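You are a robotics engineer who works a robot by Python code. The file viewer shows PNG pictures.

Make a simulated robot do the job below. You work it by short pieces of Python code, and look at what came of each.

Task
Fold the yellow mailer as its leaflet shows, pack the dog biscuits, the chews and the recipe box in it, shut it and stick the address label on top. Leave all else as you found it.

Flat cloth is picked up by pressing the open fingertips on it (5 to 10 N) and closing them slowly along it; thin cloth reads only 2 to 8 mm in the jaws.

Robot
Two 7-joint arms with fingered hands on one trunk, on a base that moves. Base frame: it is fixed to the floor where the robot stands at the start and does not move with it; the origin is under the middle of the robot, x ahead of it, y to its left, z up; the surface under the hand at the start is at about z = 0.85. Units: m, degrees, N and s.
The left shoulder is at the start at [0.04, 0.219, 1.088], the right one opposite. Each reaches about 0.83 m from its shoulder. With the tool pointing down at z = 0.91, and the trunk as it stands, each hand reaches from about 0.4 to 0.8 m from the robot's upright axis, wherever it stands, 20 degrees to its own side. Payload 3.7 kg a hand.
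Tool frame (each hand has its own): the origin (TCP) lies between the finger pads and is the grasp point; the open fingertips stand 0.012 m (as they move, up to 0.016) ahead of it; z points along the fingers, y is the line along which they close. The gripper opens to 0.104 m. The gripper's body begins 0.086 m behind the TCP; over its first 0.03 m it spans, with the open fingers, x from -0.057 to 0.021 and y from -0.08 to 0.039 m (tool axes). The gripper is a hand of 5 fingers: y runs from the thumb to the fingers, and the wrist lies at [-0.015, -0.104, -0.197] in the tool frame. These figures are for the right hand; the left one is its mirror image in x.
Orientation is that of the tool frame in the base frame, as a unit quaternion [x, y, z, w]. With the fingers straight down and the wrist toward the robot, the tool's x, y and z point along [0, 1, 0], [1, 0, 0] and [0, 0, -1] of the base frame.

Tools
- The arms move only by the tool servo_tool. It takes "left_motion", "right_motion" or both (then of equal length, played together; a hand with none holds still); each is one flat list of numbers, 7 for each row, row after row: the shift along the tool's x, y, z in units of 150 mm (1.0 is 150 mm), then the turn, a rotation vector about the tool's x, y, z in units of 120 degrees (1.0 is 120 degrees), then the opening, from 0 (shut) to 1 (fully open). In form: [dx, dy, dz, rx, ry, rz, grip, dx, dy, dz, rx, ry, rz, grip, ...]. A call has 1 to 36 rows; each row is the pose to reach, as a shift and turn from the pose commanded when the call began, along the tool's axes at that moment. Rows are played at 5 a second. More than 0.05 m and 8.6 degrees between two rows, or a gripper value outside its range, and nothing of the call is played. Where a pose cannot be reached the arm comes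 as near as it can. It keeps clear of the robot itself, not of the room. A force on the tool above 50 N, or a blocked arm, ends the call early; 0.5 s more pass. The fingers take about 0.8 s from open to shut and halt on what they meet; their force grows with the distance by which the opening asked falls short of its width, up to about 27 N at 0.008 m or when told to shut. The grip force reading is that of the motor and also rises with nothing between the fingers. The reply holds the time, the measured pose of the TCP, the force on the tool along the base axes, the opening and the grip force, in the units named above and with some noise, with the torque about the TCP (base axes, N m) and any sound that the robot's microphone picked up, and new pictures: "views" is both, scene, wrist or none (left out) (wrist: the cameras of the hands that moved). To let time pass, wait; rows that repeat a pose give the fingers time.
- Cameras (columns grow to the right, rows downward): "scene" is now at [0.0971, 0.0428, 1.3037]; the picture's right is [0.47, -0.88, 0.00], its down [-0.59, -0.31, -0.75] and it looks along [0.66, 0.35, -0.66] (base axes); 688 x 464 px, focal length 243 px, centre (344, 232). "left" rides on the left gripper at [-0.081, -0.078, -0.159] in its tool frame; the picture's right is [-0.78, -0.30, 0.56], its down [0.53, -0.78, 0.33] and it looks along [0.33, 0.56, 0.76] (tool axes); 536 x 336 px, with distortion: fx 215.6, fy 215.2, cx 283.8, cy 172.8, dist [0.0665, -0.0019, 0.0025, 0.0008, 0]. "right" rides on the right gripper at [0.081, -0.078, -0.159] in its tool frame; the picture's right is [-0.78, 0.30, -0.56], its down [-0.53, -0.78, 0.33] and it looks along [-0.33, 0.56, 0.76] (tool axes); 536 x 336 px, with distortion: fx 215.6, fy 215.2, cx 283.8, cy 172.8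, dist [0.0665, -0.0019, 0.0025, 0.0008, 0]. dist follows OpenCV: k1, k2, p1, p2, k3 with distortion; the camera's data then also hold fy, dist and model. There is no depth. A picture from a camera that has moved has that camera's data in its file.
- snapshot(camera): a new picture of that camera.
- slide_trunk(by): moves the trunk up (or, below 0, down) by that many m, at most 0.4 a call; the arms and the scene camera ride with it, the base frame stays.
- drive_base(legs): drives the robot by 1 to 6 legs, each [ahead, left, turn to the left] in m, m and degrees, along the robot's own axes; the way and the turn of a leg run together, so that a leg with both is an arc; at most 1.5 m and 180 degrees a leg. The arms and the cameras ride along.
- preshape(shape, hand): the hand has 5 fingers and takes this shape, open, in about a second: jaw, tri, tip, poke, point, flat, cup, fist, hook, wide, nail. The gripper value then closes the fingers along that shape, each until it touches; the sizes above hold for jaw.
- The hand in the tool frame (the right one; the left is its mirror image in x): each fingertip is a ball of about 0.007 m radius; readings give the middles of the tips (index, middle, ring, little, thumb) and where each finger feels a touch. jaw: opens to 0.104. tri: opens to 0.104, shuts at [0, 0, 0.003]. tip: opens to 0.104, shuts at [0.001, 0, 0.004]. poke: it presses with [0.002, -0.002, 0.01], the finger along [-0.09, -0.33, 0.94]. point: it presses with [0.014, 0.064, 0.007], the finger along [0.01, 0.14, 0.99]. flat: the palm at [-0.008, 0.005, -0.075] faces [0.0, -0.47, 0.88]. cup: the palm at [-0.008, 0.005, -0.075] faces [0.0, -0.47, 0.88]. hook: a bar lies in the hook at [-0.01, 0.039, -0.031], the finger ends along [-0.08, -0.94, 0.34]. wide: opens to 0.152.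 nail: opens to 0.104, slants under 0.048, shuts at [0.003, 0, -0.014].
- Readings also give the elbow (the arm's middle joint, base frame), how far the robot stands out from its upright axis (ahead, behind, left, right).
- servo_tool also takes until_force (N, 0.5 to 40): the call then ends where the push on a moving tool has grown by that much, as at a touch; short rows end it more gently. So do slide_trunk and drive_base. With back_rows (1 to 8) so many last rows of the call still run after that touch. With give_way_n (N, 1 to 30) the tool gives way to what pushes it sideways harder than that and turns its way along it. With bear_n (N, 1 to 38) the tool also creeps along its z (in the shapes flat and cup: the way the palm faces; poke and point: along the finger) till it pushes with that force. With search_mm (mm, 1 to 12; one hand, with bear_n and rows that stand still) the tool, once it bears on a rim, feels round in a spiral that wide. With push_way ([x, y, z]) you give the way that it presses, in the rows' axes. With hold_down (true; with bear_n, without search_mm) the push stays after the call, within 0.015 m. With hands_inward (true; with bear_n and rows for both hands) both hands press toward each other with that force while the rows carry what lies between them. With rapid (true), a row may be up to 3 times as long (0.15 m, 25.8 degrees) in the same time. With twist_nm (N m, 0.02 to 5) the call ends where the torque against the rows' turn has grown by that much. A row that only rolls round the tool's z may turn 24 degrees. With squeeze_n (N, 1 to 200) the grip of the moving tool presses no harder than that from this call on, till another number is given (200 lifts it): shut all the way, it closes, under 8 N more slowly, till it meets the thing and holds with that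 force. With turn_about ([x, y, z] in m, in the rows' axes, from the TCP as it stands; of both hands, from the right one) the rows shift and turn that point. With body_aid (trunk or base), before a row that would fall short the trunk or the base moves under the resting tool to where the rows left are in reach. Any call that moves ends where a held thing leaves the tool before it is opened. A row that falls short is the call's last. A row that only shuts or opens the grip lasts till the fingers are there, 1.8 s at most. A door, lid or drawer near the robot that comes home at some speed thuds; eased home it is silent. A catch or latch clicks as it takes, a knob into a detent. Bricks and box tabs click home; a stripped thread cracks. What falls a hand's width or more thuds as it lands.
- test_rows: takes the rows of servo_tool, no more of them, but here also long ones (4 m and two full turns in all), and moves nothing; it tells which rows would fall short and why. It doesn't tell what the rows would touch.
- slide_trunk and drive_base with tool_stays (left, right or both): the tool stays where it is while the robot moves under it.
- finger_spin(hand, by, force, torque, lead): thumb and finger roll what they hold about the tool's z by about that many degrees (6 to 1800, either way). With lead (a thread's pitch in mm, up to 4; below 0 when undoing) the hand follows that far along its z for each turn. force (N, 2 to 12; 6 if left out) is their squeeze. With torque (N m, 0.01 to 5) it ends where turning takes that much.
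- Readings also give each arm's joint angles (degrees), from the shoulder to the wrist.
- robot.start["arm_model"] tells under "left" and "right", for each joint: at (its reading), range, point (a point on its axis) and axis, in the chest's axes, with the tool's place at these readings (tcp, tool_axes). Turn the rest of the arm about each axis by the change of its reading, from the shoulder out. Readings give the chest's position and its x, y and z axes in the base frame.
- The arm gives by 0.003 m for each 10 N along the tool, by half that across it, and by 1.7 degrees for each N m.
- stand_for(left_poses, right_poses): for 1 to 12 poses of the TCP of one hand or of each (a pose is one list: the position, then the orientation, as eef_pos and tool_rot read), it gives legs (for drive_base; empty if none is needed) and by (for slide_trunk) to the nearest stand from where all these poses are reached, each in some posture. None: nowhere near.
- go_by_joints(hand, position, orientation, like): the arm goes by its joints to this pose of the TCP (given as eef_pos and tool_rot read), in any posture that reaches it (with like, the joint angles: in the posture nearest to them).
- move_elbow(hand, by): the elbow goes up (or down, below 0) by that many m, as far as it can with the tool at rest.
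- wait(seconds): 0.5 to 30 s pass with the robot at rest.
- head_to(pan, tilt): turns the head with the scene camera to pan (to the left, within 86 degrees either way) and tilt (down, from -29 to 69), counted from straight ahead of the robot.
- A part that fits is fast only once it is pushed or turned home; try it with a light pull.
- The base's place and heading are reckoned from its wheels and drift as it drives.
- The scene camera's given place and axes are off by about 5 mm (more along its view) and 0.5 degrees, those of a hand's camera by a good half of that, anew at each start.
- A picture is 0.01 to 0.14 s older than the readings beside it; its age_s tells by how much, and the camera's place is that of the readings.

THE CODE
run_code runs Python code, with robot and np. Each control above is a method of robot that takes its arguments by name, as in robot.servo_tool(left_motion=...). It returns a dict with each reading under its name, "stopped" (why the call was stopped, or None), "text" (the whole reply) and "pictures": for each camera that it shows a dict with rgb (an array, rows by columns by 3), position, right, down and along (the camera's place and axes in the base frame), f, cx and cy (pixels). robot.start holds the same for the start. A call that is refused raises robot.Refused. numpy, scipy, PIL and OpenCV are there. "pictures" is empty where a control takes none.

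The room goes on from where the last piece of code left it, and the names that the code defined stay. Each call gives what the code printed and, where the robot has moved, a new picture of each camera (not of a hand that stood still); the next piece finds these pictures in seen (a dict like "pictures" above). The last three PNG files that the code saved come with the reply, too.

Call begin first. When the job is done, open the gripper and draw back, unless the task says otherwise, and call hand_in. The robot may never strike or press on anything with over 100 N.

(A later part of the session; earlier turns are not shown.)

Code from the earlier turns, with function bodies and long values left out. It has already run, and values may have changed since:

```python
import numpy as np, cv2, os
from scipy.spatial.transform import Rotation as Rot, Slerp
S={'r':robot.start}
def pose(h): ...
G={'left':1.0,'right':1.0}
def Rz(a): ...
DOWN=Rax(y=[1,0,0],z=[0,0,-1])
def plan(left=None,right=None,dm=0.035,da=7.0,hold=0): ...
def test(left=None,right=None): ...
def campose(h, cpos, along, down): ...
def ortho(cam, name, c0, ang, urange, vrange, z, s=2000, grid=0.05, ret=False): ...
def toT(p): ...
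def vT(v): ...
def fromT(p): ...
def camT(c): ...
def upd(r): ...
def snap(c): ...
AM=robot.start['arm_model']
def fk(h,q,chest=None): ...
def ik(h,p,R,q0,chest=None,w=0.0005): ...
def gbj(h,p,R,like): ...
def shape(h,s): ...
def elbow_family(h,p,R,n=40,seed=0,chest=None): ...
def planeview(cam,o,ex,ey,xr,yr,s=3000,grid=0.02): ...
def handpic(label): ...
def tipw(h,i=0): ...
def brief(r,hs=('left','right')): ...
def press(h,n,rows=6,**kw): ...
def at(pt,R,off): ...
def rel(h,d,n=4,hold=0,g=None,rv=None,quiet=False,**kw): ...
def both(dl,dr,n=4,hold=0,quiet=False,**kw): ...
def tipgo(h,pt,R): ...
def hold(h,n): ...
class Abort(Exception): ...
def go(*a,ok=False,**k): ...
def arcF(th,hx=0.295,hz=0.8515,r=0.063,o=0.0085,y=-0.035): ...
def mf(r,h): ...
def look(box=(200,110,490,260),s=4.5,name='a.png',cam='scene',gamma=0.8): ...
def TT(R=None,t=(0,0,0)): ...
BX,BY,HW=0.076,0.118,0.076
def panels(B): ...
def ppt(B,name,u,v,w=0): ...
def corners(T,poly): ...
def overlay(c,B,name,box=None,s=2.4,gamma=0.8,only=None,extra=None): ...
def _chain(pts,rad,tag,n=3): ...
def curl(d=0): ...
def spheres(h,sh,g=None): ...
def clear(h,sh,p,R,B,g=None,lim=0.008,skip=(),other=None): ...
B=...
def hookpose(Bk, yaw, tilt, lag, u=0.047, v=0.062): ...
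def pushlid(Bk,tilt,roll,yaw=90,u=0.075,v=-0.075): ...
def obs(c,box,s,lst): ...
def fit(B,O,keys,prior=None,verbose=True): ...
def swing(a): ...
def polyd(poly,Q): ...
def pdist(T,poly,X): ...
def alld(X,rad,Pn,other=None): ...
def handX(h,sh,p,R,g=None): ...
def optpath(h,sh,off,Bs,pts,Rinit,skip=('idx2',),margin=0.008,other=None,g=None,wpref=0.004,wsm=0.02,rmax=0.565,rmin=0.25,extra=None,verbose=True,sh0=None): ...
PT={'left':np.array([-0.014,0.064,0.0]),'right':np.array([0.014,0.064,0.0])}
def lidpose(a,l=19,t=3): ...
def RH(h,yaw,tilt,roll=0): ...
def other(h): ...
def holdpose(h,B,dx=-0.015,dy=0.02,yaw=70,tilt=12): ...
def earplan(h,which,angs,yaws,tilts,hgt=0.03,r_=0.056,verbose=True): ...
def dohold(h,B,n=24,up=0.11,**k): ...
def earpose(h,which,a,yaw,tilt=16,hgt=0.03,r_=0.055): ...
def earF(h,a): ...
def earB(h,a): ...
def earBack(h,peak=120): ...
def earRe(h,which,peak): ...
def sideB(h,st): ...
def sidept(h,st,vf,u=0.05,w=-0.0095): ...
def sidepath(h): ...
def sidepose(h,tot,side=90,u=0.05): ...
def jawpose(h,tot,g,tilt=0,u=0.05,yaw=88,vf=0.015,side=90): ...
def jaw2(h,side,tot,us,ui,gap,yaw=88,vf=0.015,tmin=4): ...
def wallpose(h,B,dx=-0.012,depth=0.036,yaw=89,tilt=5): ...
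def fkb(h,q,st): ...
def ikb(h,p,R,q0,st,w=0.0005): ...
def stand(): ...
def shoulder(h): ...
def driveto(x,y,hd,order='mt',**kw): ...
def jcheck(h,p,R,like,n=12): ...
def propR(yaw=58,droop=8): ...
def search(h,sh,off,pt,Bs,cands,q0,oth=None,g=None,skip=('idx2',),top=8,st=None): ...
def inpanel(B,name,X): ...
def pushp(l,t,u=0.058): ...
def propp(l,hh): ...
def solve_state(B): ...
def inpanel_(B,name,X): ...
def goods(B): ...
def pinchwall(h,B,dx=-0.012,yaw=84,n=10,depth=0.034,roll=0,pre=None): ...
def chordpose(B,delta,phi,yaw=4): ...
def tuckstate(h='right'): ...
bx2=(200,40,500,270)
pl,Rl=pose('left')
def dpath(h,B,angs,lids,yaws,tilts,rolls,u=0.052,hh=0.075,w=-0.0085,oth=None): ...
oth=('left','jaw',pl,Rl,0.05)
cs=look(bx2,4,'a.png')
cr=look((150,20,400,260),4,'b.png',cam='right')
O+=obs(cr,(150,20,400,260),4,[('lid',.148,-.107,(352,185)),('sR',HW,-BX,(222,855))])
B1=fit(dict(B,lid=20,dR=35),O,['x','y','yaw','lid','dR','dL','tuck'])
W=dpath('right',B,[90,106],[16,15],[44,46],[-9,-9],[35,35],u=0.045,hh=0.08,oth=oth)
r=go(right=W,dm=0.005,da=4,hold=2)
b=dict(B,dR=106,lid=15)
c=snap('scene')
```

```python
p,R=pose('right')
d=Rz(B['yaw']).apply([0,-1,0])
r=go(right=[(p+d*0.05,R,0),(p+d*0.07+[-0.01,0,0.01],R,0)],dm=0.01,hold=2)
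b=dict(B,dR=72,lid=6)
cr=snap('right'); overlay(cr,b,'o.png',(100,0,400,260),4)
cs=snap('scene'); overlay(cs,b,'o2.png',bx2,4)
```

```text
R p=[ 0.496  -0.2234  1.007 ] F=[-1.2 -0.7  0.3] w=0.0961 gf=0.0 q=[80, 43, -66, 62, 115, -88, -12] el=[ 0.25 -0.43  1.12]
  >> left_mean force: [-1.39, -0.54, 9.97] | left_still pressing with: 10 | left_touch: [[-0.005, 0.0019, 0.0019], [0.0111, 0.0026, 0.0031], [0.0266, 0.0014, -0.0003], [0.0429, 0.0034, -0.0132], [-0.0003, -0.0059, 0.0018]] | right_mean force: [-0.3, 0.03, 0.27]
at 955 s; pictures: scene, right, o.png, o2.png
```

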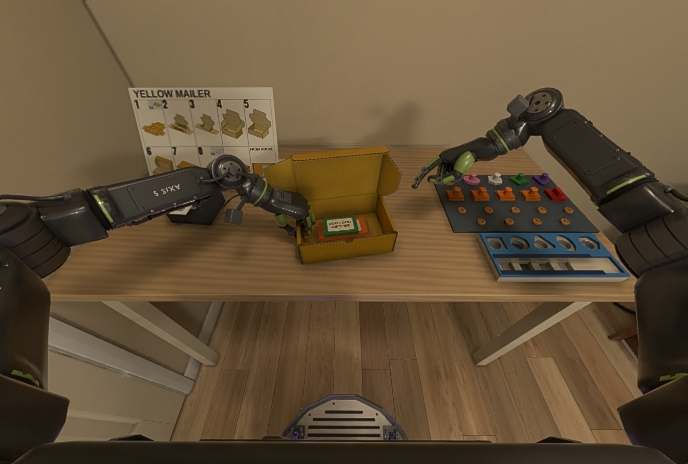

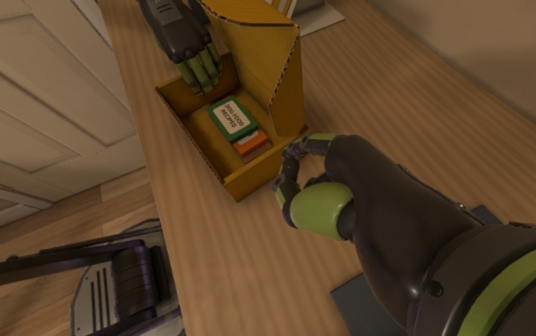

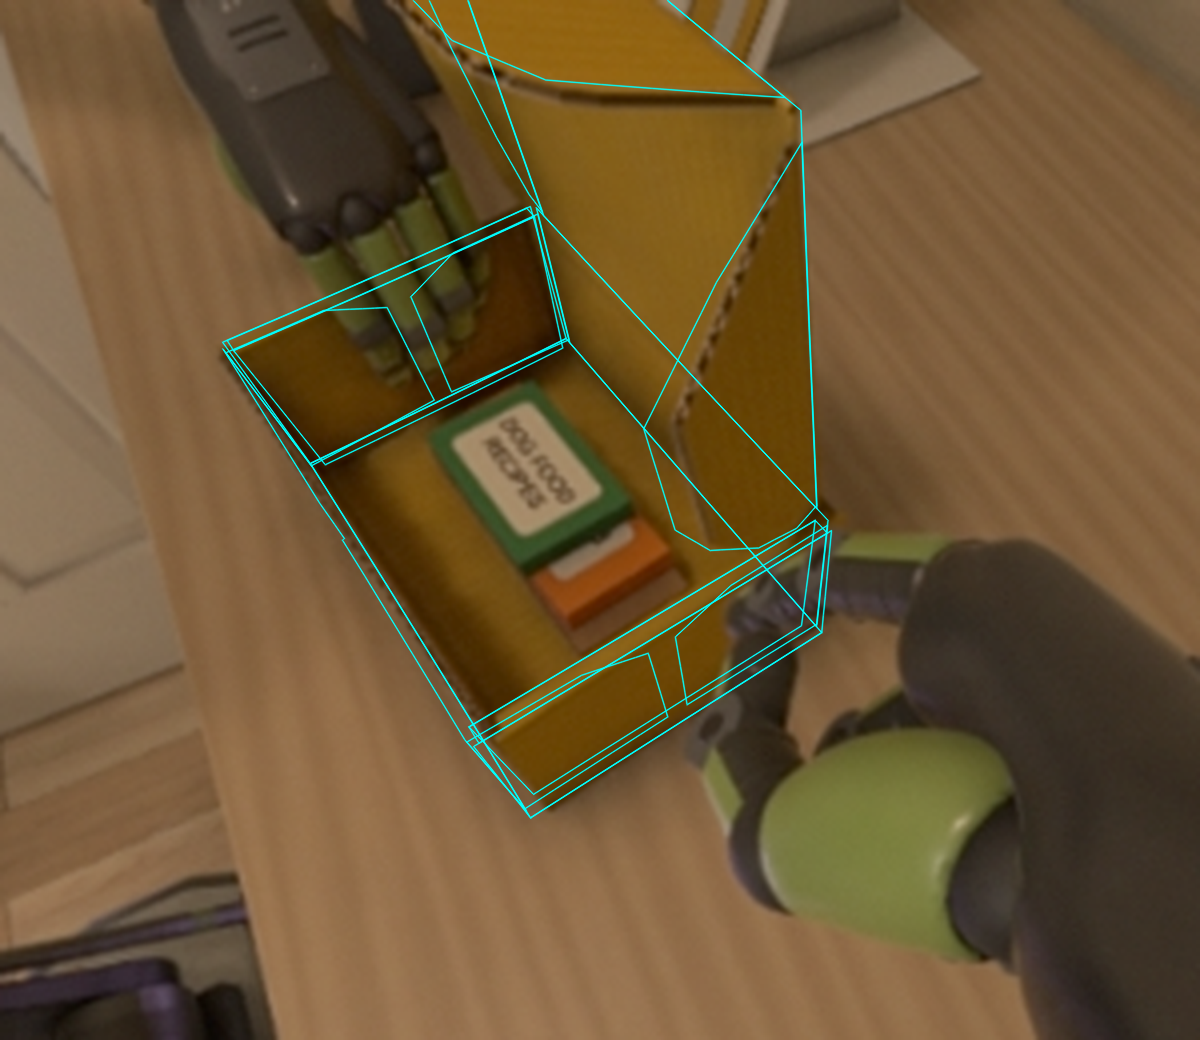

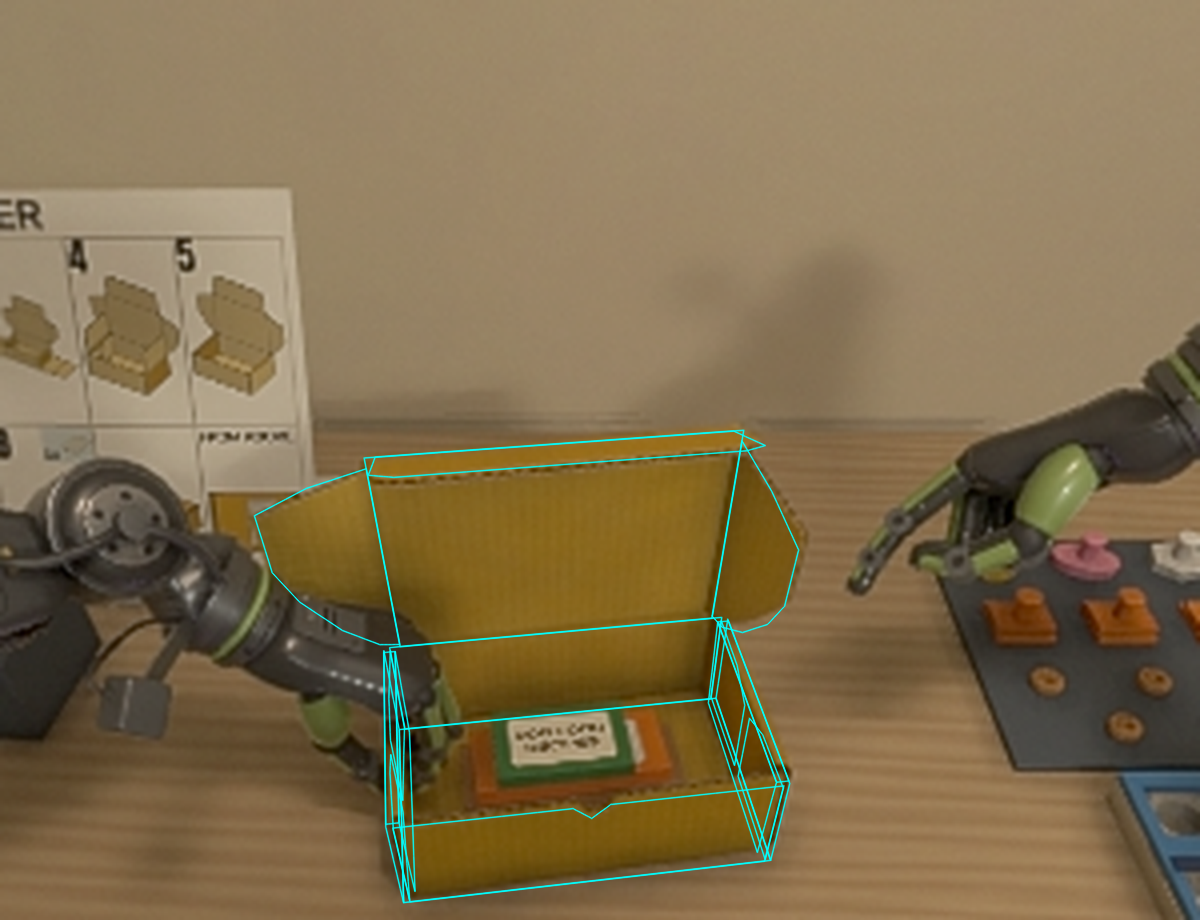

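```python
B.update(dR=65,lid=6,x=0.5055,y=-0.0015,yaw=8.2)
h='right'
angs=[65,85,105,127]
Bs=[dict(B,dR=a,lid=l) for a,l in zip(angs,[6,8,7,5])]
pts=[ppt(b,'dR',0.05,0.075,-0.0085) for b in Bs]
Ri=[RH(h,30,15,35)]*4
W=optpath(h,'point',PT[h],Bs,pts,Ri,other=('left','jaw',pl,Rl,0.05))
for p,R in W: print(R.apply([0,0,1]).round(2))
```

```text
0 [ 0.508 -0.172  0.975] [ 30. -15.  35.] [62, 55, -59, 89, 114, -47, -8] 0.0 [ 0.18 -0.47  1.07] {'idx2-dR': 0}
1 [ 0.496 -0.157  0.973] [ 30. -15.  35.] [61, 55, -60, 93, 112, -44, -5] 0.0 [ 0.18 -0.48  1.07] {'idx2-dR': 0}
2 [ 0.493 -0.14   0.973] [ 30. -15.  35.] [62, 54, -62, 95, 109, -43, -1] 0.0 [ 0.18 -0.47  1.07] {'idx2-dR': 0}
3 [ 0.498 -0.12   0.976] [ 30. -15.  35.] [64, 52, -63, 94, 106, -42, 2] 0.0 [ 0.2  -0.46  1.07] {'idx1-dR': 4, 'idx2-dR': 0}
[-0.1   0.6  -0.79]
[-0.1   0.6  -0.79]
[-0.1   0.6  -0.79]
[-0.1   0.6  -0.79]
at 955 s; pictures: none, as the robot has not moved
```

```python
W0=dpath('right',B,[65],[6],[30],[20],[38],u=0.05,w=-0.03,oth=oth)
W=dpath('right',B,[65,85,105,127],[6,8,7,5],[30]*4,[20,20,22,24],[38]*4,u=0.05,oth=oth)
r=go(right=W0,dm=0.02,da=6,quiet=True)
r=go(right=W,dm=0.007,da=4,hold=4)
b=dict(B,dR=127,lid=5)
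c=snap('right'); overlay(c,b,'o0.png',(100,0,400,260),3,extra=np.array([tipw('right')]))
r=go(right=W[::-1][1:]+W0,dm=0.012,hold=2)
b=dict(B,dR=80,lid=5)
cr=snap('right'); overlay(cr,b,'o.png',(100,0,400,260),3)
cs=snap('scene'); overlay(cs,b,'o2.png',bx2,4)
```

```text
65 [ 0.522 -0.188  0.97 ] {}
65 [ 0.51 -0.17  0.97] {'idx2-dR': 0}
85 [ 0.498 -0.155  0.967] {'idx2-dR': 0}
105 [ 0.496 -0.138  0.966] {'idx2-dR': 0}
127 [ 0.502 -0.118  0.966] {'idx2-dR': 0}
 R p=[ 0.5043 -0.1172  0.9677] F=[ 0.3 -1.1 -0.4] w=0.0 gf=0.0 q=[57, 52, -60, 94, 118, -34, -14] el=[ 0.18 -0.46  1.05]
  >> left_mean force: [-1.78, 1.15, 9.2] | left_still pressing with: 10 | left_touch: [[-0.0043, 0.0036, 0.0029], [0.0106, 0.0032, 0.0039], [0.028, 0.0023, -0.0008], [0.0445, 0.002, -0.0129], [0.0007, -0.0062, 0.0024]] | right_mean force: [0.64, -1.83, 0.29] | right_touch: [[0.0185, 0.0679, 0.0057], -, -, -, -]
 R p=[ 0.5194 -0.1871  0.9712] F=[1.4 0.2 0.7] w=0.0959 gf=0.0 q=[58, 54, -56, 83, 124, -48, -20] el=[ 0.18 -0.47  1.05]
  >> left_mean force: [-0.84, 0.27, 9.5] | left_still pressing with: 10 | left_touch: [[-0.0045, 0.0042, 0.0035], [0.0113, 0.0025, 0.0034], [0.0269, 0.0019, -0.001], [0.0441, 0.0023, -0.0133], [0.0011, -0.0061, 0.0024]] | right_mean force: [0.01, -0.27, -0.35]
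at 962 s; pictures: scene, right, o0.png, o.png, o2.png
```

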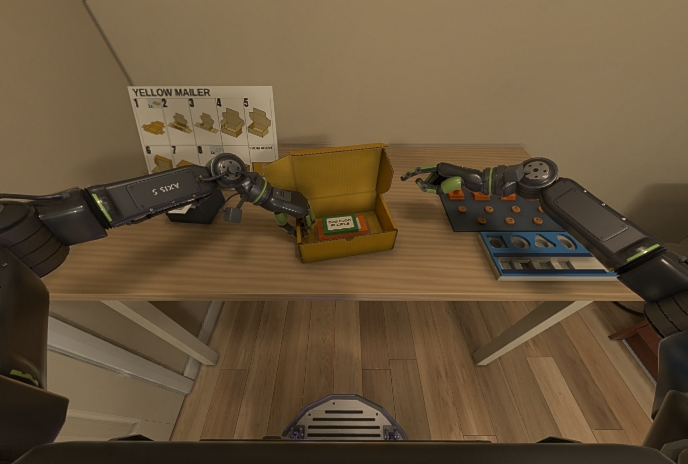

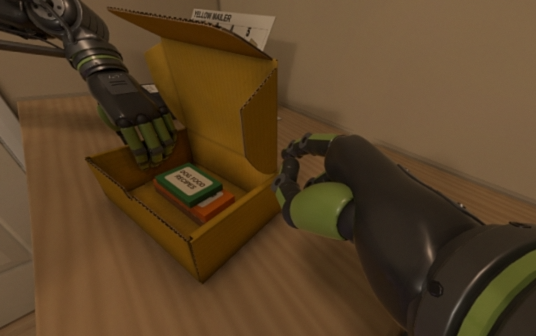

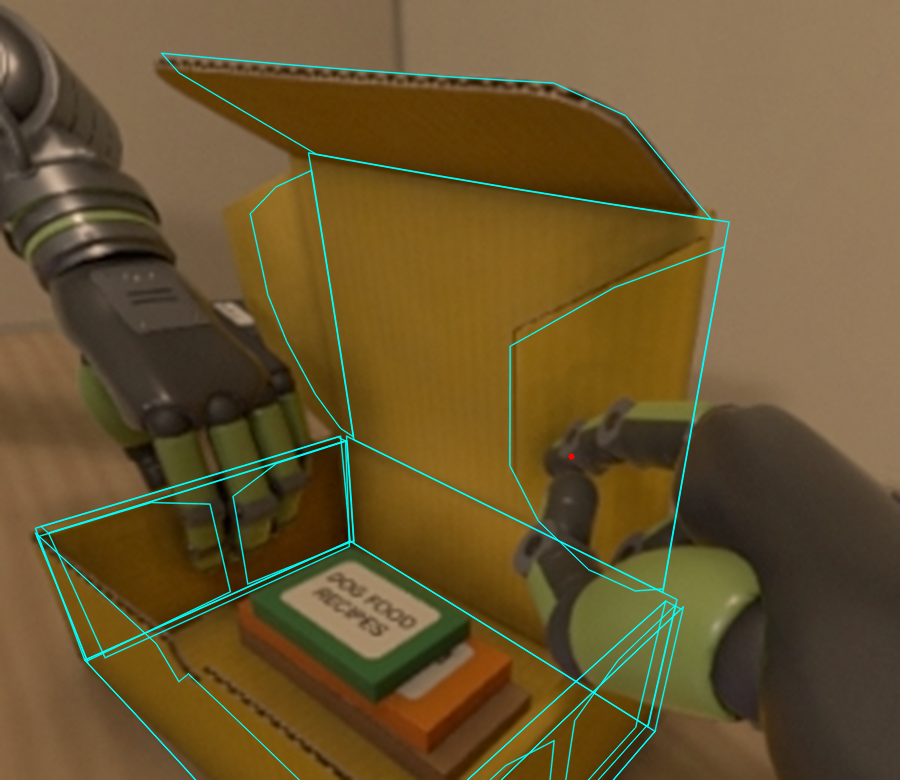

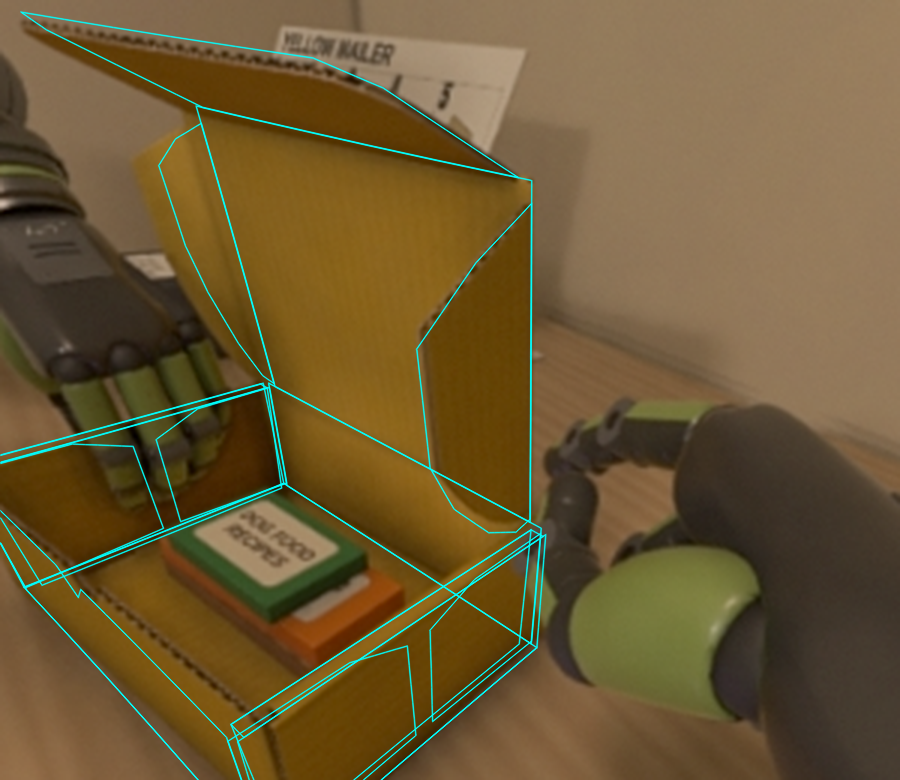

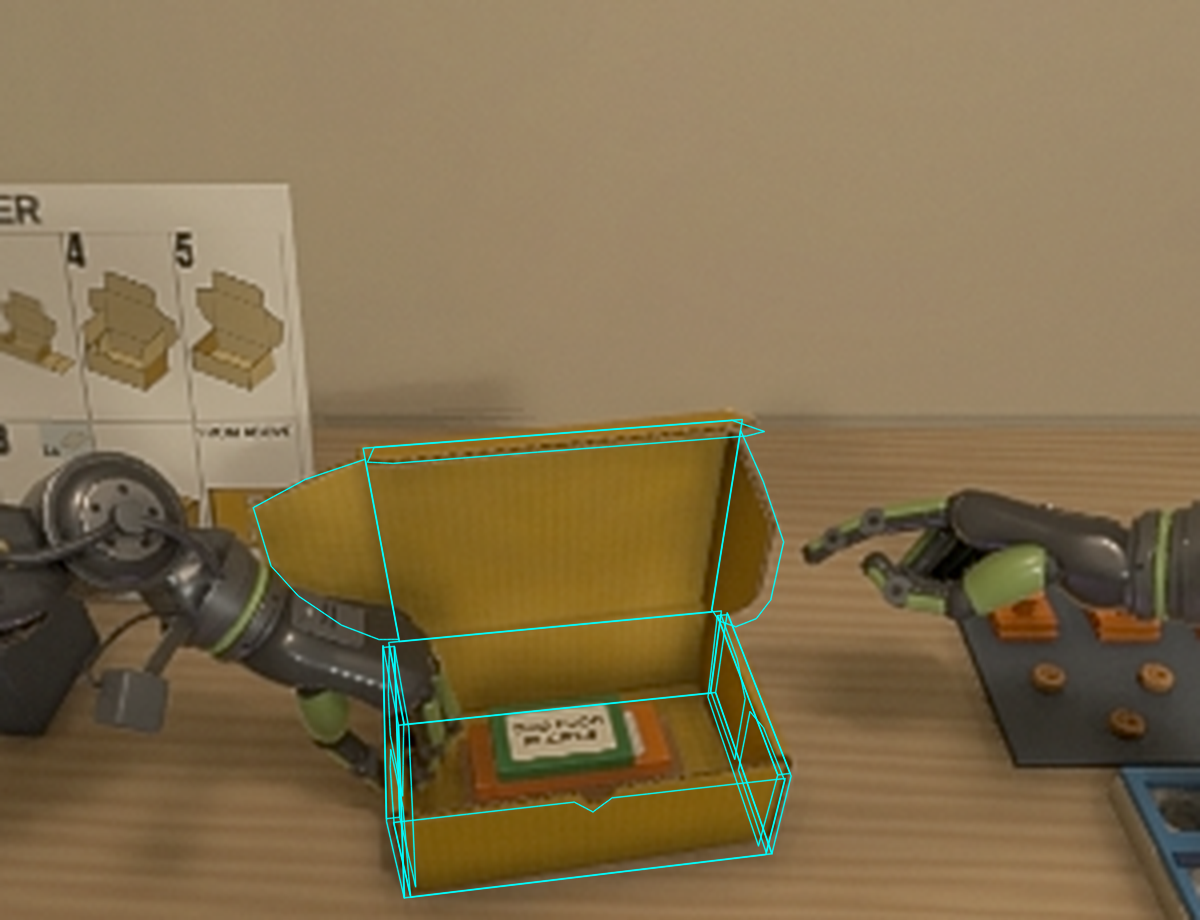

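```python
O=obs(cs,bx2,4,[('front',HW-.011,0,(593,801)),('sR',HW,-BX,(793,763)),('sL',HW,BX,(388,818)),('dR',.068,.113,(772,532)),('dL',.068,-.113,(250,500))])
O+=obs(cr,(100,0,400,260),3,[('lid',.148,-.107,(527,177)),('sR',HW,-BX,(272,722)),('dR',.068,.113,(422,338)),('dL',.068,-.113,(135,163)),('lid',.148,.107,(185,108))])
B1=fit(dict(B,lid=5,dR=82),O,['x','y','yaw','lid','dR','dL'])
B.update({k:B1[k] for k in ['x','y','yaw','lid','dR','dL']}); goods(B)
print(AM['left']['range'])
def frontpose(h,B,y=-0.04,depth=0.03,tilt=5,yaw=0):
    return ppt(B,'base',-0.0755,y,0.077-depth),Rz(B['yaw'])*RH(h,yaw,tilt)
p,R=frontpose('right',B)
for z in (0,0.03,0.06): print(z,clear('right','jaw',p+[0,0,z],R,B,0.3,lim=0.012,other=oth))
print(ik('right',p,R,S['r']['right_joint angles']))
```

```text
{'x': 0.5104, 'y': 0.0005, 'yaw': 10.7, 'lid': 6.1, 'dR': 82.8, 'dL': -2.5}
 res mm [2.1 2.5 1.7 2.7 7.8 2.7 0.4 1.8 5.  1.6]
[[-66.0, 170.0], [-23.0, 147.0], [-147.0, 147.0], [2.0, 144.0], [-164.0, 164.0], [-115.0, 115.0], [-172.0, 172.0]]
0 {}
0.03 {}
0.06 {}
(array([ 56.7,  28.6, -64.9, 117. ,  28.5, -89.7,  60.6]), 0.0, 0.0, array([ 0.25 , -0.359,  0.998]))
at 962 s; pictures: none, as the robot has not moved
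```

```python
def pathclear(h,sh,W,B,g=None,lim=0.01,n=5,oth=None):
    pc,Rc=pose(h); bad=[]
    for k,w in enumerate(W):
        for t in np.linspace(0,1,n+1)[1:]:
            p=pc+(w[0]-pc)*t; R=Rot.from_rotvec((w[1]*Rc.inv()).as_rotvec()*t)*Rc
            d=clear(h,sh,p,R,B,w[2] if sh=='jaw' else None,lim=lim,other=oth)
            if d: bad.append((k,round(t,2),d))
        pc,Rc=w[0],w[1]
    for b in bad: print(b)
    return not bad
pc,Rc=pose('right')
W=[(np.array([0.43,-0.21,1.02]),RH('right',25,12,20),0)]
assert pathclear('right','point',W,B,oth=oth)
go(right=W,dm=0.025,da=6,quiet=True)
shape('right','jaw')
p,R=frontpose('right',B)
W=[(p+[-0.005,-0.03,0.11],R,0.3),(p+[0,0,0.06],R,0.3)]
assert pathclear('right','jaw',W,B,oth=oth)
r=go(right=W,dm=0.025,da=6)
cr=snap('right'); overlay(cr,B,'o.png',None,2.2,extra=np.array([tipw('right',i) for i in range(5)]))
```

```text
right jaw 0.0936 [[0.0057, 0.0553, 0.0037], [-0.011, 0.0495, 0.0049], [-0.0262, 0.0517, 0.0011], [-0.0425, 0.0458, -0.0138], [0.0011, -0.0544, 0.0029]]
 R p=[ 0.4431 -0.0495  0.9579] F=[-0.1  0.6 -0.3] w=0.0295 gf=0.1 q=[82, 32, -81, 118, 46, -85, 73] el=[ 0.28 -0.38  1.11]
  >> left_still pressing with: 10 | left_touch: [[-0.0065, 0.0036, 0.0027], [0.0113, 0.0027, 0.0029], [0.0278, 0.0023, -0.0006], [0.0435, 0.0016, -0.0128], [0.0011, -0.0064, 0.0025]]
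  off right [-0.0005  0.0032 -0.0006] 0.3
at 967 s; pictures: scene, right, o.png
```

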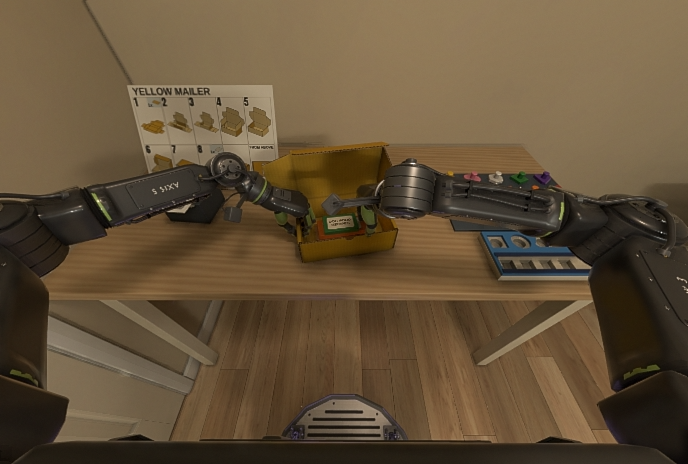

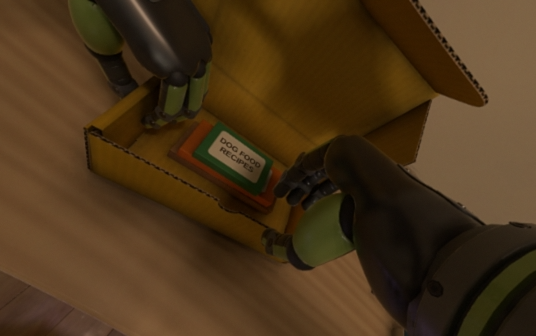

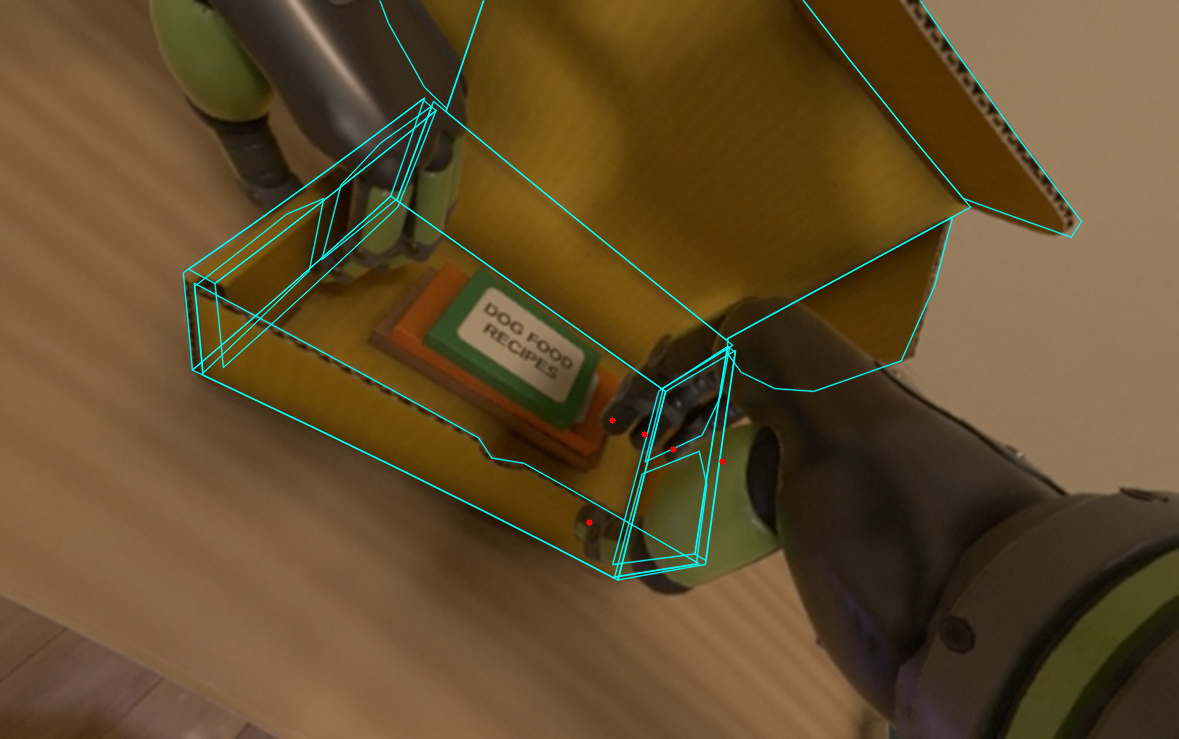

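```python
r=go(right=[(p,R,0.3)],dm=0.015,until_force=4)
assert not r['stopped']
r=rel('right',[0,0,0],n=3,g=0.0,hold=1,squeeze_n=14)
r=rel('left',[0,0,0.001],n=3,g=0.3,hold=1)
pl,Rl=pose('left')
print(pl,(Rl*DOWN.inv()).as_euler('ZYX',degrees=True))
pr,Rr=pose('right'); othR=('right','jaw',pr,Rr,0.05)
W=[(pl+[0,0,0.06],Rl,0.3),(pl+[-0.02,0.10,0.10],Rl,0.3)]
pathclear('left','jaw',W,B,oth=othR,lim=0.006)
cr=snap('right'); overlay(cr,B,'o.png',None,2.2)
```

```text
R p=[ 0.4442 -0.0527  0.8999] F=[ 0.2 -1.  -0.5] w=0.0295 gf=0.1 q=[75, 33, -85, 118, 37, -81, 74] el=[ 0.27 -0.38  1.07]
  >> left_still pressing with: 10 | left_touch: [[-0.0072, 0.0041, 0.0031], [0.0112, 0.0029, 0.0031], [0.027, 0.0014, -0.0008], [0.0431, 0.0023, -0.0133], [-0.0004, -0.0064, 0.0033]]
 R p=[ 0.444  -0.0525  0.9   ] F=[-0.7 -0.1  0.1] w=0.0065 gf=13.8 q=[75, 33, -85, 118, 37, -80, 74] el=[ 0.27 -0.38  1.08]
  >> left_mean force: [-0.11, -0.64, 10.5] | left_still pressing with: 10 | left_touch: [[-0.0065, 0.0034, 0.0028], [0.0113, 0.003, 0.0037], [0.0269, 0.0019, -0.0005], [0.0424, 0.0024, -0.0132], [0.0007, -0.0062, 0.0019]] | right_mean force: [-0.24, -0.34, 0.07] | right_touch: [[0.0053, 0.0019, 0.0033], [-0.011, 0.002, 0.0018], [-0.0289, 0.0021, -0.0002], [-0.0428, 0.0031, -0.0135], [0.0006, -0.0007, 0.0008]]
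 L p=[0.4757 0.1104 0.8868] F=[-0.3  0.3 -0.4] w=0.0286 gf=0.2 q=[85, 44, -95, 88, -62, 50, 128] el=[0.25 0.42 1.12]
  >> right_touch: [[0.0055, 0.0024, 0.0031], [-0.0118, 0.0016, 0.0022], [-0.0274, 0.0025, 0.0002], [-0.0442, 0.0032, -0.0117], [-0.0004, -0.0012, 0.0024]]
[0.4757 0.1104 0.8868] [-81.9356  -5.0295   0.2144]
at 975 s; pictures: scene, right, left, o.png
```

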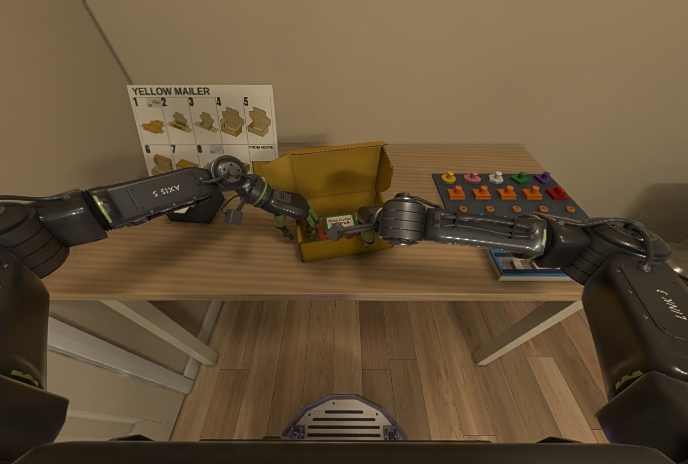

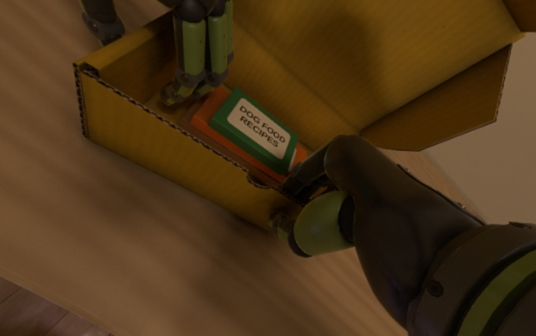

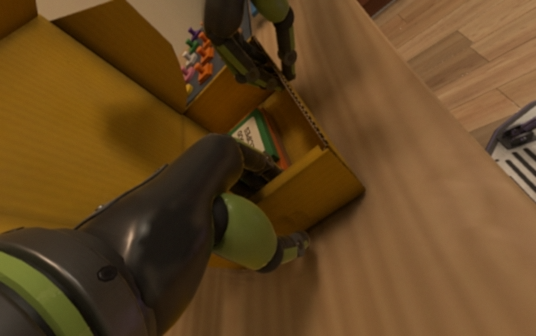

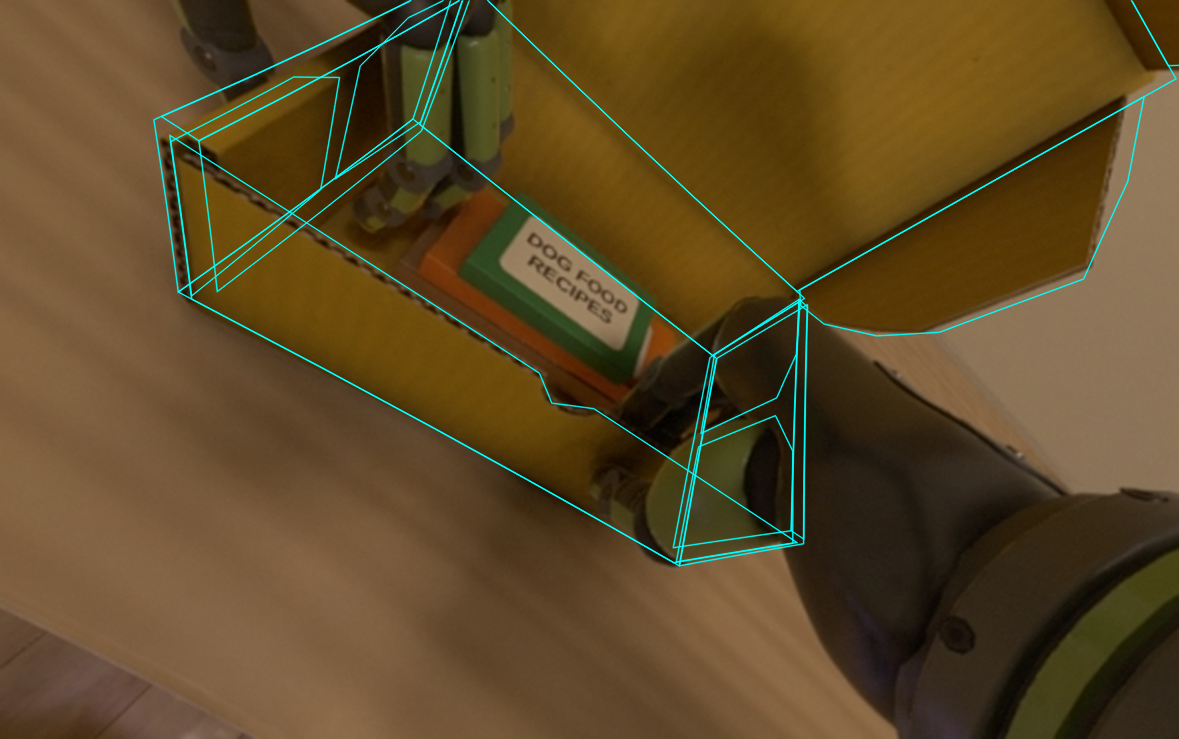

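```python
r=go(left=W,dm=0.025,da=6)
Bt=dict(B,x=0.495,y=0.0,yaw=0)
R0=RH('left',30,0,45)
tip0=ppt(Bt,'dL',0.052,-0.075,-0.0085)
p0=at(tip0+[0.012,0.055,0.02],R0,PT['left']); print(p0)
print(ik('left',p0,R0,S['r']['left_joint angles']))
print(ik('left',p0,R0,[78,41,-62,49,120,-75,-9]))
for a,y,t,ro in ((45,40,-6,38),(80,45,0,35),(127,38,24,38)):
    R_=RH('left',y,t,ro); p_=at(ppt(dict(Bt,dL=a,lid=10),'dL',0.05,-0.075,-0.0085),R_,PT['left'])
    print(a,ik('left',p_,R_,[78,41,-62,49,-60,75,165]),ik('left',p_,R_,[78,41,-62,49,120,-75,-9]))
```

```text
L p=[0.4537 0.2118 0.9861] F=[-0.5  0.1 -0.7] w=0.0286 gf=0.0 q=[93, 58, -90, 91, -55, 66, 124] el=[0.19 0.48 1.16]
  >> right_touch: [[0.0044, 0.0025, 0.0031], [-0.0102, 0.0017, 0.0005], [-0.0281, 0.0018, -0.0003], [-0.0439, 0.0029, -0.0126], [-0.0003, -0.0007, 0.0018]]
[0.5379 0.2541 1.0143]
(array([ 89.5,  49.9, -90. ,  55.3, -36.4,  71.4, 161.6]), 0.0, 0.0, array([0.229, 0.445, 1.146]))
(array([ 75.7,  47.5, -60.5,  55.2, 123.1, -78.8, -11.2]), 0.0, 0.0, array([0.232, 0.437, 1.101]))
45 (array([ 88. ,  50.3, -85.5,  71.7, -50. ,  71.2, 170. ]), 0.0, 0.0, array([0.227, 0.446, 1.141])) (array([ 76.4,  48.3, -65.2,  71.6, 117.6, -78.3,  -5.1]), 0.0, 0.0, array([0.23 , 0.44 , 1.103]))
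80 (array([ 73.4,  49.8, -64.3,  78.4, -61.6,  73.1, 169.6]), 0.0, 0.0, array([0.221, 0.446, 1.093])) (array([ 73. ,  49.7, -63.6,  78.4, 117.9, -73.4, -10.2]), 0.0, 0.0, array([0.221, 0.445, 1.092]))
127 (array([ 53. ,  53.2, -54. ,  91.4, -54.6,  45.1, 154.9]), 0.0, 0.0, array([0.178, 0.46 , 1.035])) (array([ 52.2,  52.9, -52.8,  91.4, 124.4, -45.7, -24.5]), 0.0, 0.0, array([0.178, 0.458, 1.032]))
at 977 s; pictures: scene, left
```

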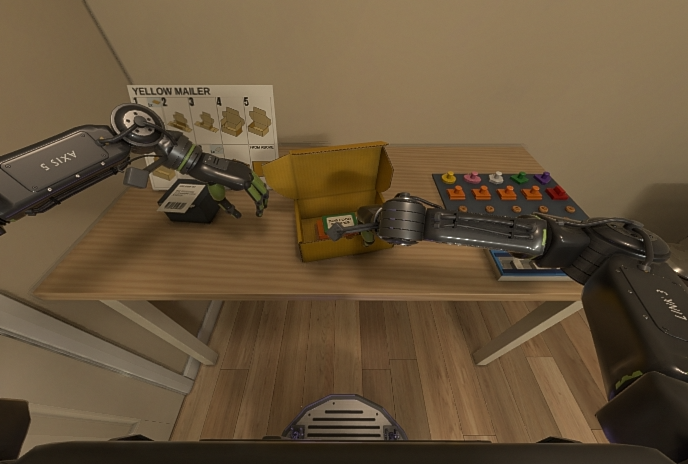

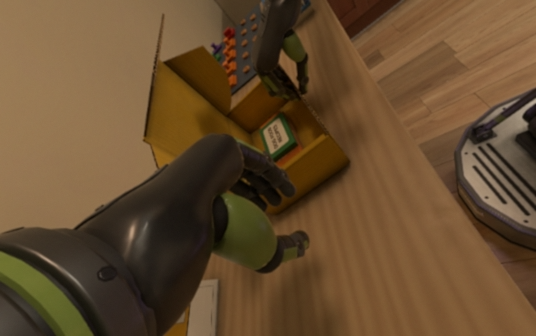

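```python
for q in ([85,58,-80,112,-55,8,135],[80,58,-75,110,-55,8,140],[90,58,-80,110,-55,12,140],[85,62,-70,115,-55,12,140]):
    a,b,pts=fk('left',q); print(q,a.round(3),(b*DOWN.inv()).as_euler('ZYX',degrees=True).round(),b.apply([0,0,1]).round(2),pts[3].round(2),pts[5].round(2),clear('left','jaw',a,b,B,0.3,lim=0.05,other=othR))
```

```text
[85, 58, -80, 112, -55, 8, 135] [0.489 0.057 1.128] [-71. -52.  16.] [ 0.5  -0.62 -0.6 ] [0.19 0.47 1.13] [0.38 0.25 1.17] {'idx1-tuck': 45, 'idx2-tuck': 33, 'mid1-tuck': 49, 'mid2-tuck': 34, 'rng2-tuck': 44, 'thb0-tuck': 38, 'thb1-tuck': 15, 'thb2-tuck': 2}
[80, 58, -75, 110, -55, 8, 140] [0.501 0.068 1.129] [-60. -54.   4.] [ 0.47 -0.66 -0.58] [0.19 0.47 1.12] [0.39 0.26 1.16] {'idx1-tuck': 44, 'idx2-tuck': 34, 'mid2-tuck': 39, 'rng2-tuck': 48, 'thb0-tuck': 36, 'thb1-tuck': 9, 'thb2-tuck': -2}
[90, 58, -80, 110, -55, 12, 140] [0.492 0.064 1.159] [-70. -51.  14.] [ 0.49 -0.63 -0.61] [0.19 0.47 1.15] [0.39 0.26 1.2 ] {'thb1-tuck': 40, 'thb2-tuck': 28}
[85, 62, -70, 115, -55, 12, 140] [0.465 0.075 1.198] [-75. -56.  19.] [ 0.52 -0.67 -0.53] [0.18 0.49 1.14] [0.36 0.27 1.22] {}
at 977 s; pictures: none, as the robot has not moved
```

```python
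qa=[88,66,-72,104,-55,14,138]
a,b,pts=fk('left',qa); print(a,pts[3],clear('left','jaw',a,b,B,0.3,lim=0.06,other=othR))
W=[(a,b,0.3)]
assert pathclear('left','jaw',W,B,oth=othR,lim=0.02)
r=go(left=W,dm=0.03,da=6)
q=np.array(S['r']['left_joint angles']); like=q+[0,0,0,0,180,0,-180]; like[5]=-q[5]
p,R=pose('left')
q1,P=jcheck('left',p,R,like)
```

```text
[0.5382 0.1723 1.2066] [0.1563 0.4972 1.1488] {}
 L p=[0.5402 0.1699 1.2062] F=[0.2 0.9 0.6] w=0.0286 gf=0.1 q=[92, 66, -78, 104, -50, 12, 134] el=[0.16 0.5  1.16]
  >> right_touch: [[0.0041, 0.002, 0.0033], [-0.011, 0.0018, 0.0015], [-0.0273, 0.0012, -0.0002], [-0.044, 0.0029, -0.0121], [-0.0001, -0.0013, 0.0018]]
  off left [ 0.0021 -0.0024 -0.0004] 0.2
q1 [ 91.2  66.  -77.2 104.1 130.2 -12.  -46.6] 0.0 0.0 [0.157 0.498 1.161] 
 tcp lo [0.539 0.167 1.206] hi [0.564 0.193 1.247] maxrot 12 
 elbow lo [0.16 0.5  1.16] hi [0.16 0.5  1.16]
at 981 s; pictures: scene, left
```

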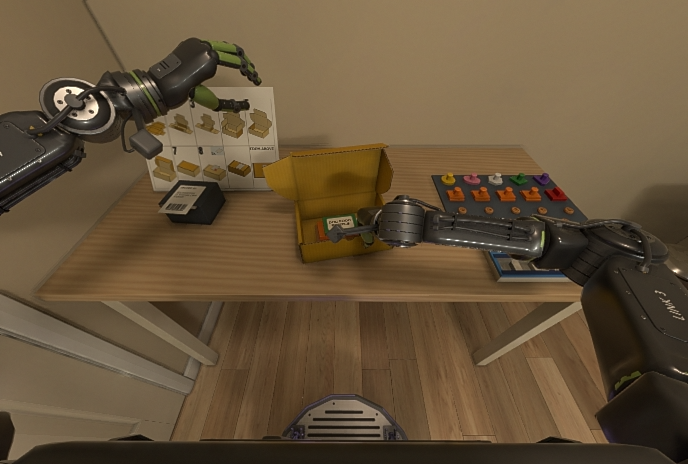

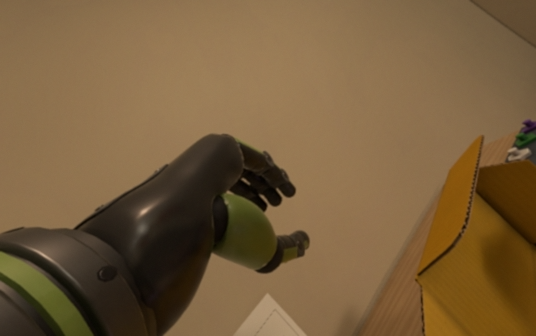

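```python
r=gbj('left',p,R,q1)
shape('left','point'); G['left']=0
pr,Rr=pose('right')
C=np.array([B['x'],B['y'],0]); Ct=np.array([0.495,0.0,0]); dR_=Rz(-B['yaw'])
pn=Ct+dR_.apply(pr-C); Rn=dR_*Rr
print(pr,pn)
r=go(right=[(pn,Rn,0)],dm=0.004,da=2,hold=1)
r=hold('right',8)
B.update(x=0.495,y=0,yaw=0); goods(B)
cs=snap('scene'); overlay(cs,B,'o2.png',bx2,4)
```

```text
L p=[0.5406 0.1695 1.2062] F=[-0.3 -0.7  0.4] w=0.0286 gf=0.1 q=[85, 65, -70, 105, 120, -13, -39] el=[0.15 0.5  1.15]
  >> right_touch: [[0.0061, 0.0019, 0.0024], [-0.011, 0.003, 0.0006], [-0.027, 0.0008, -0.0001], -, [0.0, -0.0015, 0.0018]]
left point 0.0 [[-0.0141, 0.0639, -0.0013], [0.0089, -0.0076, -0.0521], [0.0254, -0.0106, -0.0605], [0.0379, -0.0103, -0.0617], [-0.0189, 0.0327, -0.0273]]
[ 0.4443 -0.0528  0.9006] [ 0.4202 -0.0402  0.9006]
 R p=[ 0.4189 -0.0411  0.8999] F=[ 0.6 -0.  -1.5] w=0.0054 gf=13.9 q=[72, 27, -85, 120, 32, -94, 87] el=[ 0.28 -0.35  1.07]
  >> right_touch: [[0.0056, 0.0023, 0.0029], [-0.0106, 0.0023, 0.0019], [-0.0269, 0.0024, 0.001], [-0.0421, 0.0022, -0.0121], [0.0003, -0.0018, 0.0016]]
 R p=[ 0.419  -0.041   0.8971] F=[-1.9 -0.3  8.3] w=0.0057 gf=14.2 q=[72, 27, -85, 120, 32, -94, 87] el=[ 0.28 -0.35  1.07]
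  >> left_mean force: [-0.12, -0.04, 0.08] | right_mean force: [-0.97, -0.84, 6.84] | right_still pressing with: 8 | right_touch: [[0.006, 0.0027, 0.0028], [-0.0099, 0.0014, 0.0025], [-0.0275, 0.0017, -0.0002], [-0.0419, 0.0017, -0.0118], [0.0007, -0.0007, 0.0023]]
at 990 s; pictures: scene, right, left, o2.png
```

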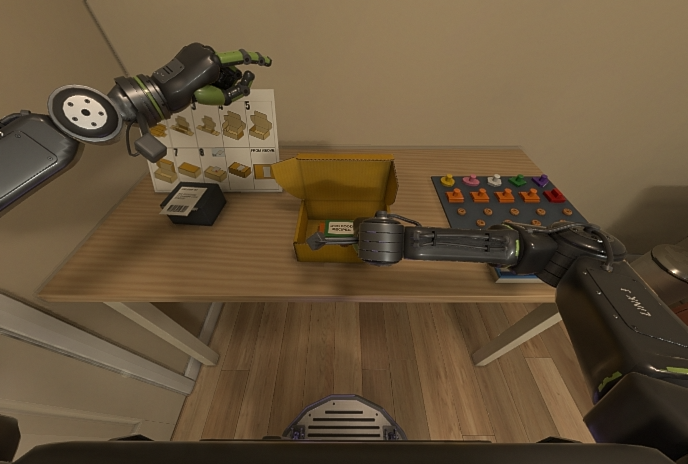

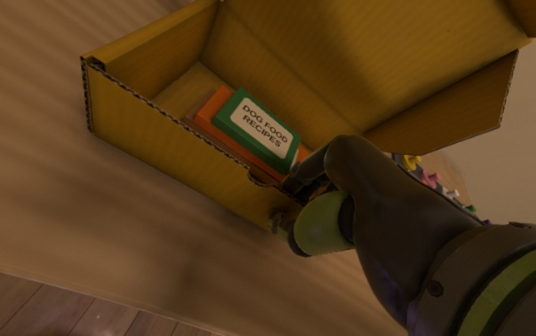

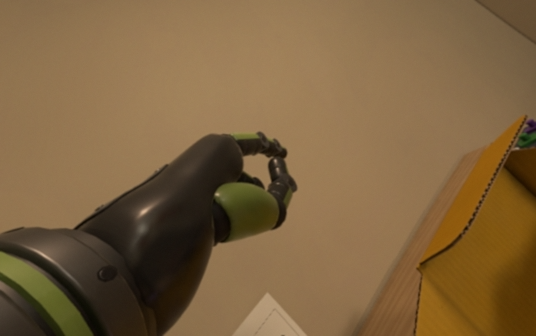

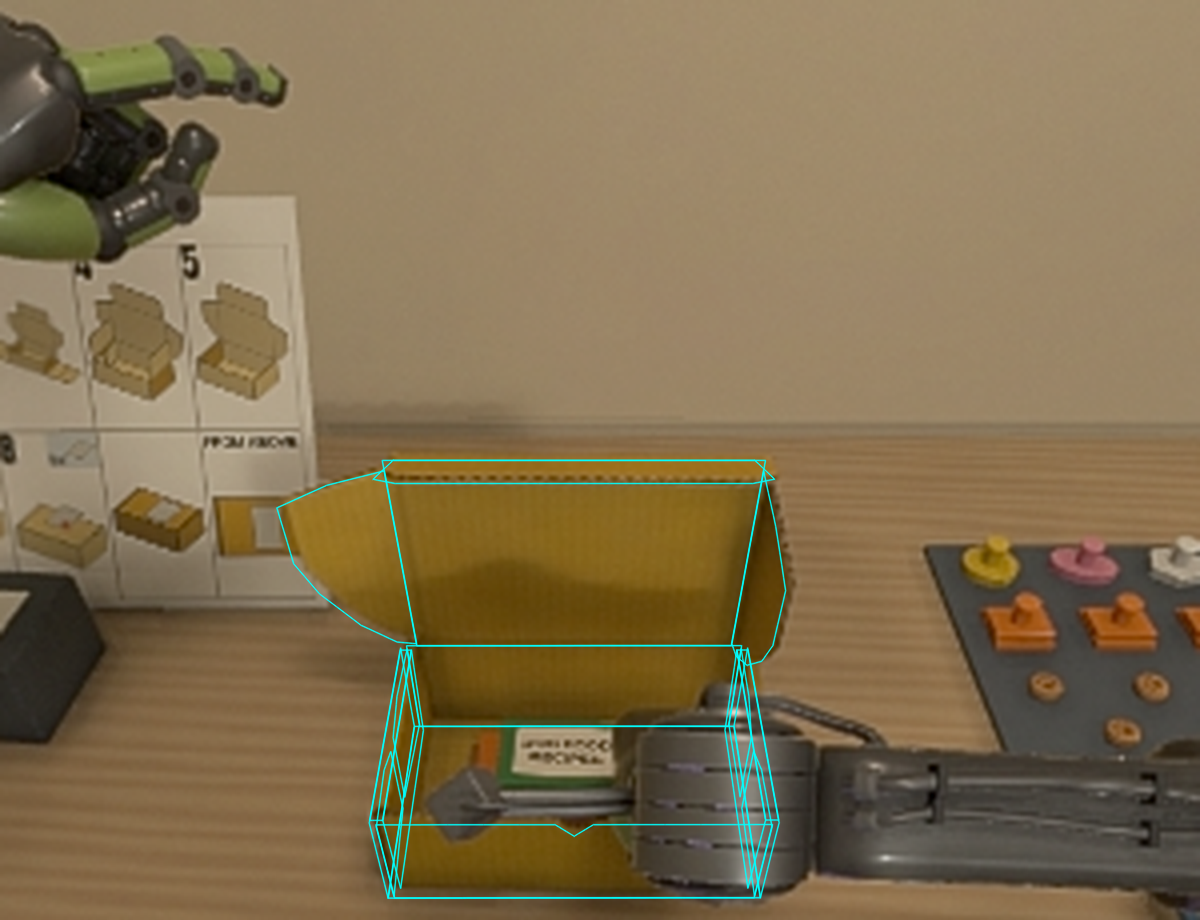

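```python
B.update(x=0.497,y=-0.001)
pr,Rr=pose('right'); othR=('right','jaw',pr,Rr,0.05)
h='left'
R0=RH(h,32,0,45)
tip0=ppt(B,'dL',0.052,-0.075,-0.0085)
p0=at(tip0+[0.012,0.055,0.02],R0,PT[h])
W=[(p0+[-0.02,0.0,0.08],R0,0),(p0,R0,0)]
assert pathclear(h,'point',W,B,oth=othR,lim=0.015)
r=go(left=W,dm=0.03,da=6,hold=1)
c=snap('left'); overlay(c,B,'o.png',None,2.2,extra=np.array([tip0,tipw('left')]))
pa=at(tip0+[0.009,0,0],R0,PT[h]); print(clear(h,'point',pa,R0,B,lim=0.01))
W=dpath(h,B,[-3,10,28,45,62,80],[6,12,16,16,15,13],[32,34,37,40,42,42],[0,-2,-3,-3,0,6],[45,43,40,38,37,37],oth=othR)
```

```text
L p=[0.5414 0.2538 1.0148] F=[ 0.1 -0.1 -0.1] w=0.0 gf=0.1 q=[84, 47, -80, 50, 137, -76, -20] el=[0.24 0.43 1.14]
  >> right_still pressing with: 8 | right_touch: [[0.006, 0.002, 0.0026], [-0.0096, 0.0006, 0.0022], [-0.027, 0.001, 0.0], [-0.0427, 0.0026, -0.0132], [0.001, -0.001, 0.0017]]
{'idx2-dL': 9, 'thb2-dL': 5}
-3 [0.53  0.2   0.994] {'idx2-dL': 0}
10 [0.512 0.203 0.995] {'idx2-dL': 0}
28 [0.494 0.203 0.991] {'idx2-dL': 0}
45 [0.483 0.199 0.988] {'idx2-dL': 0}
62 [0.475 0.189 0.983] {'idx2-dL': 0}
80 [0.471 0.174 0.976] {'idx2-dL': 0}
at 994 s; pictures: scene, left, o.png
```

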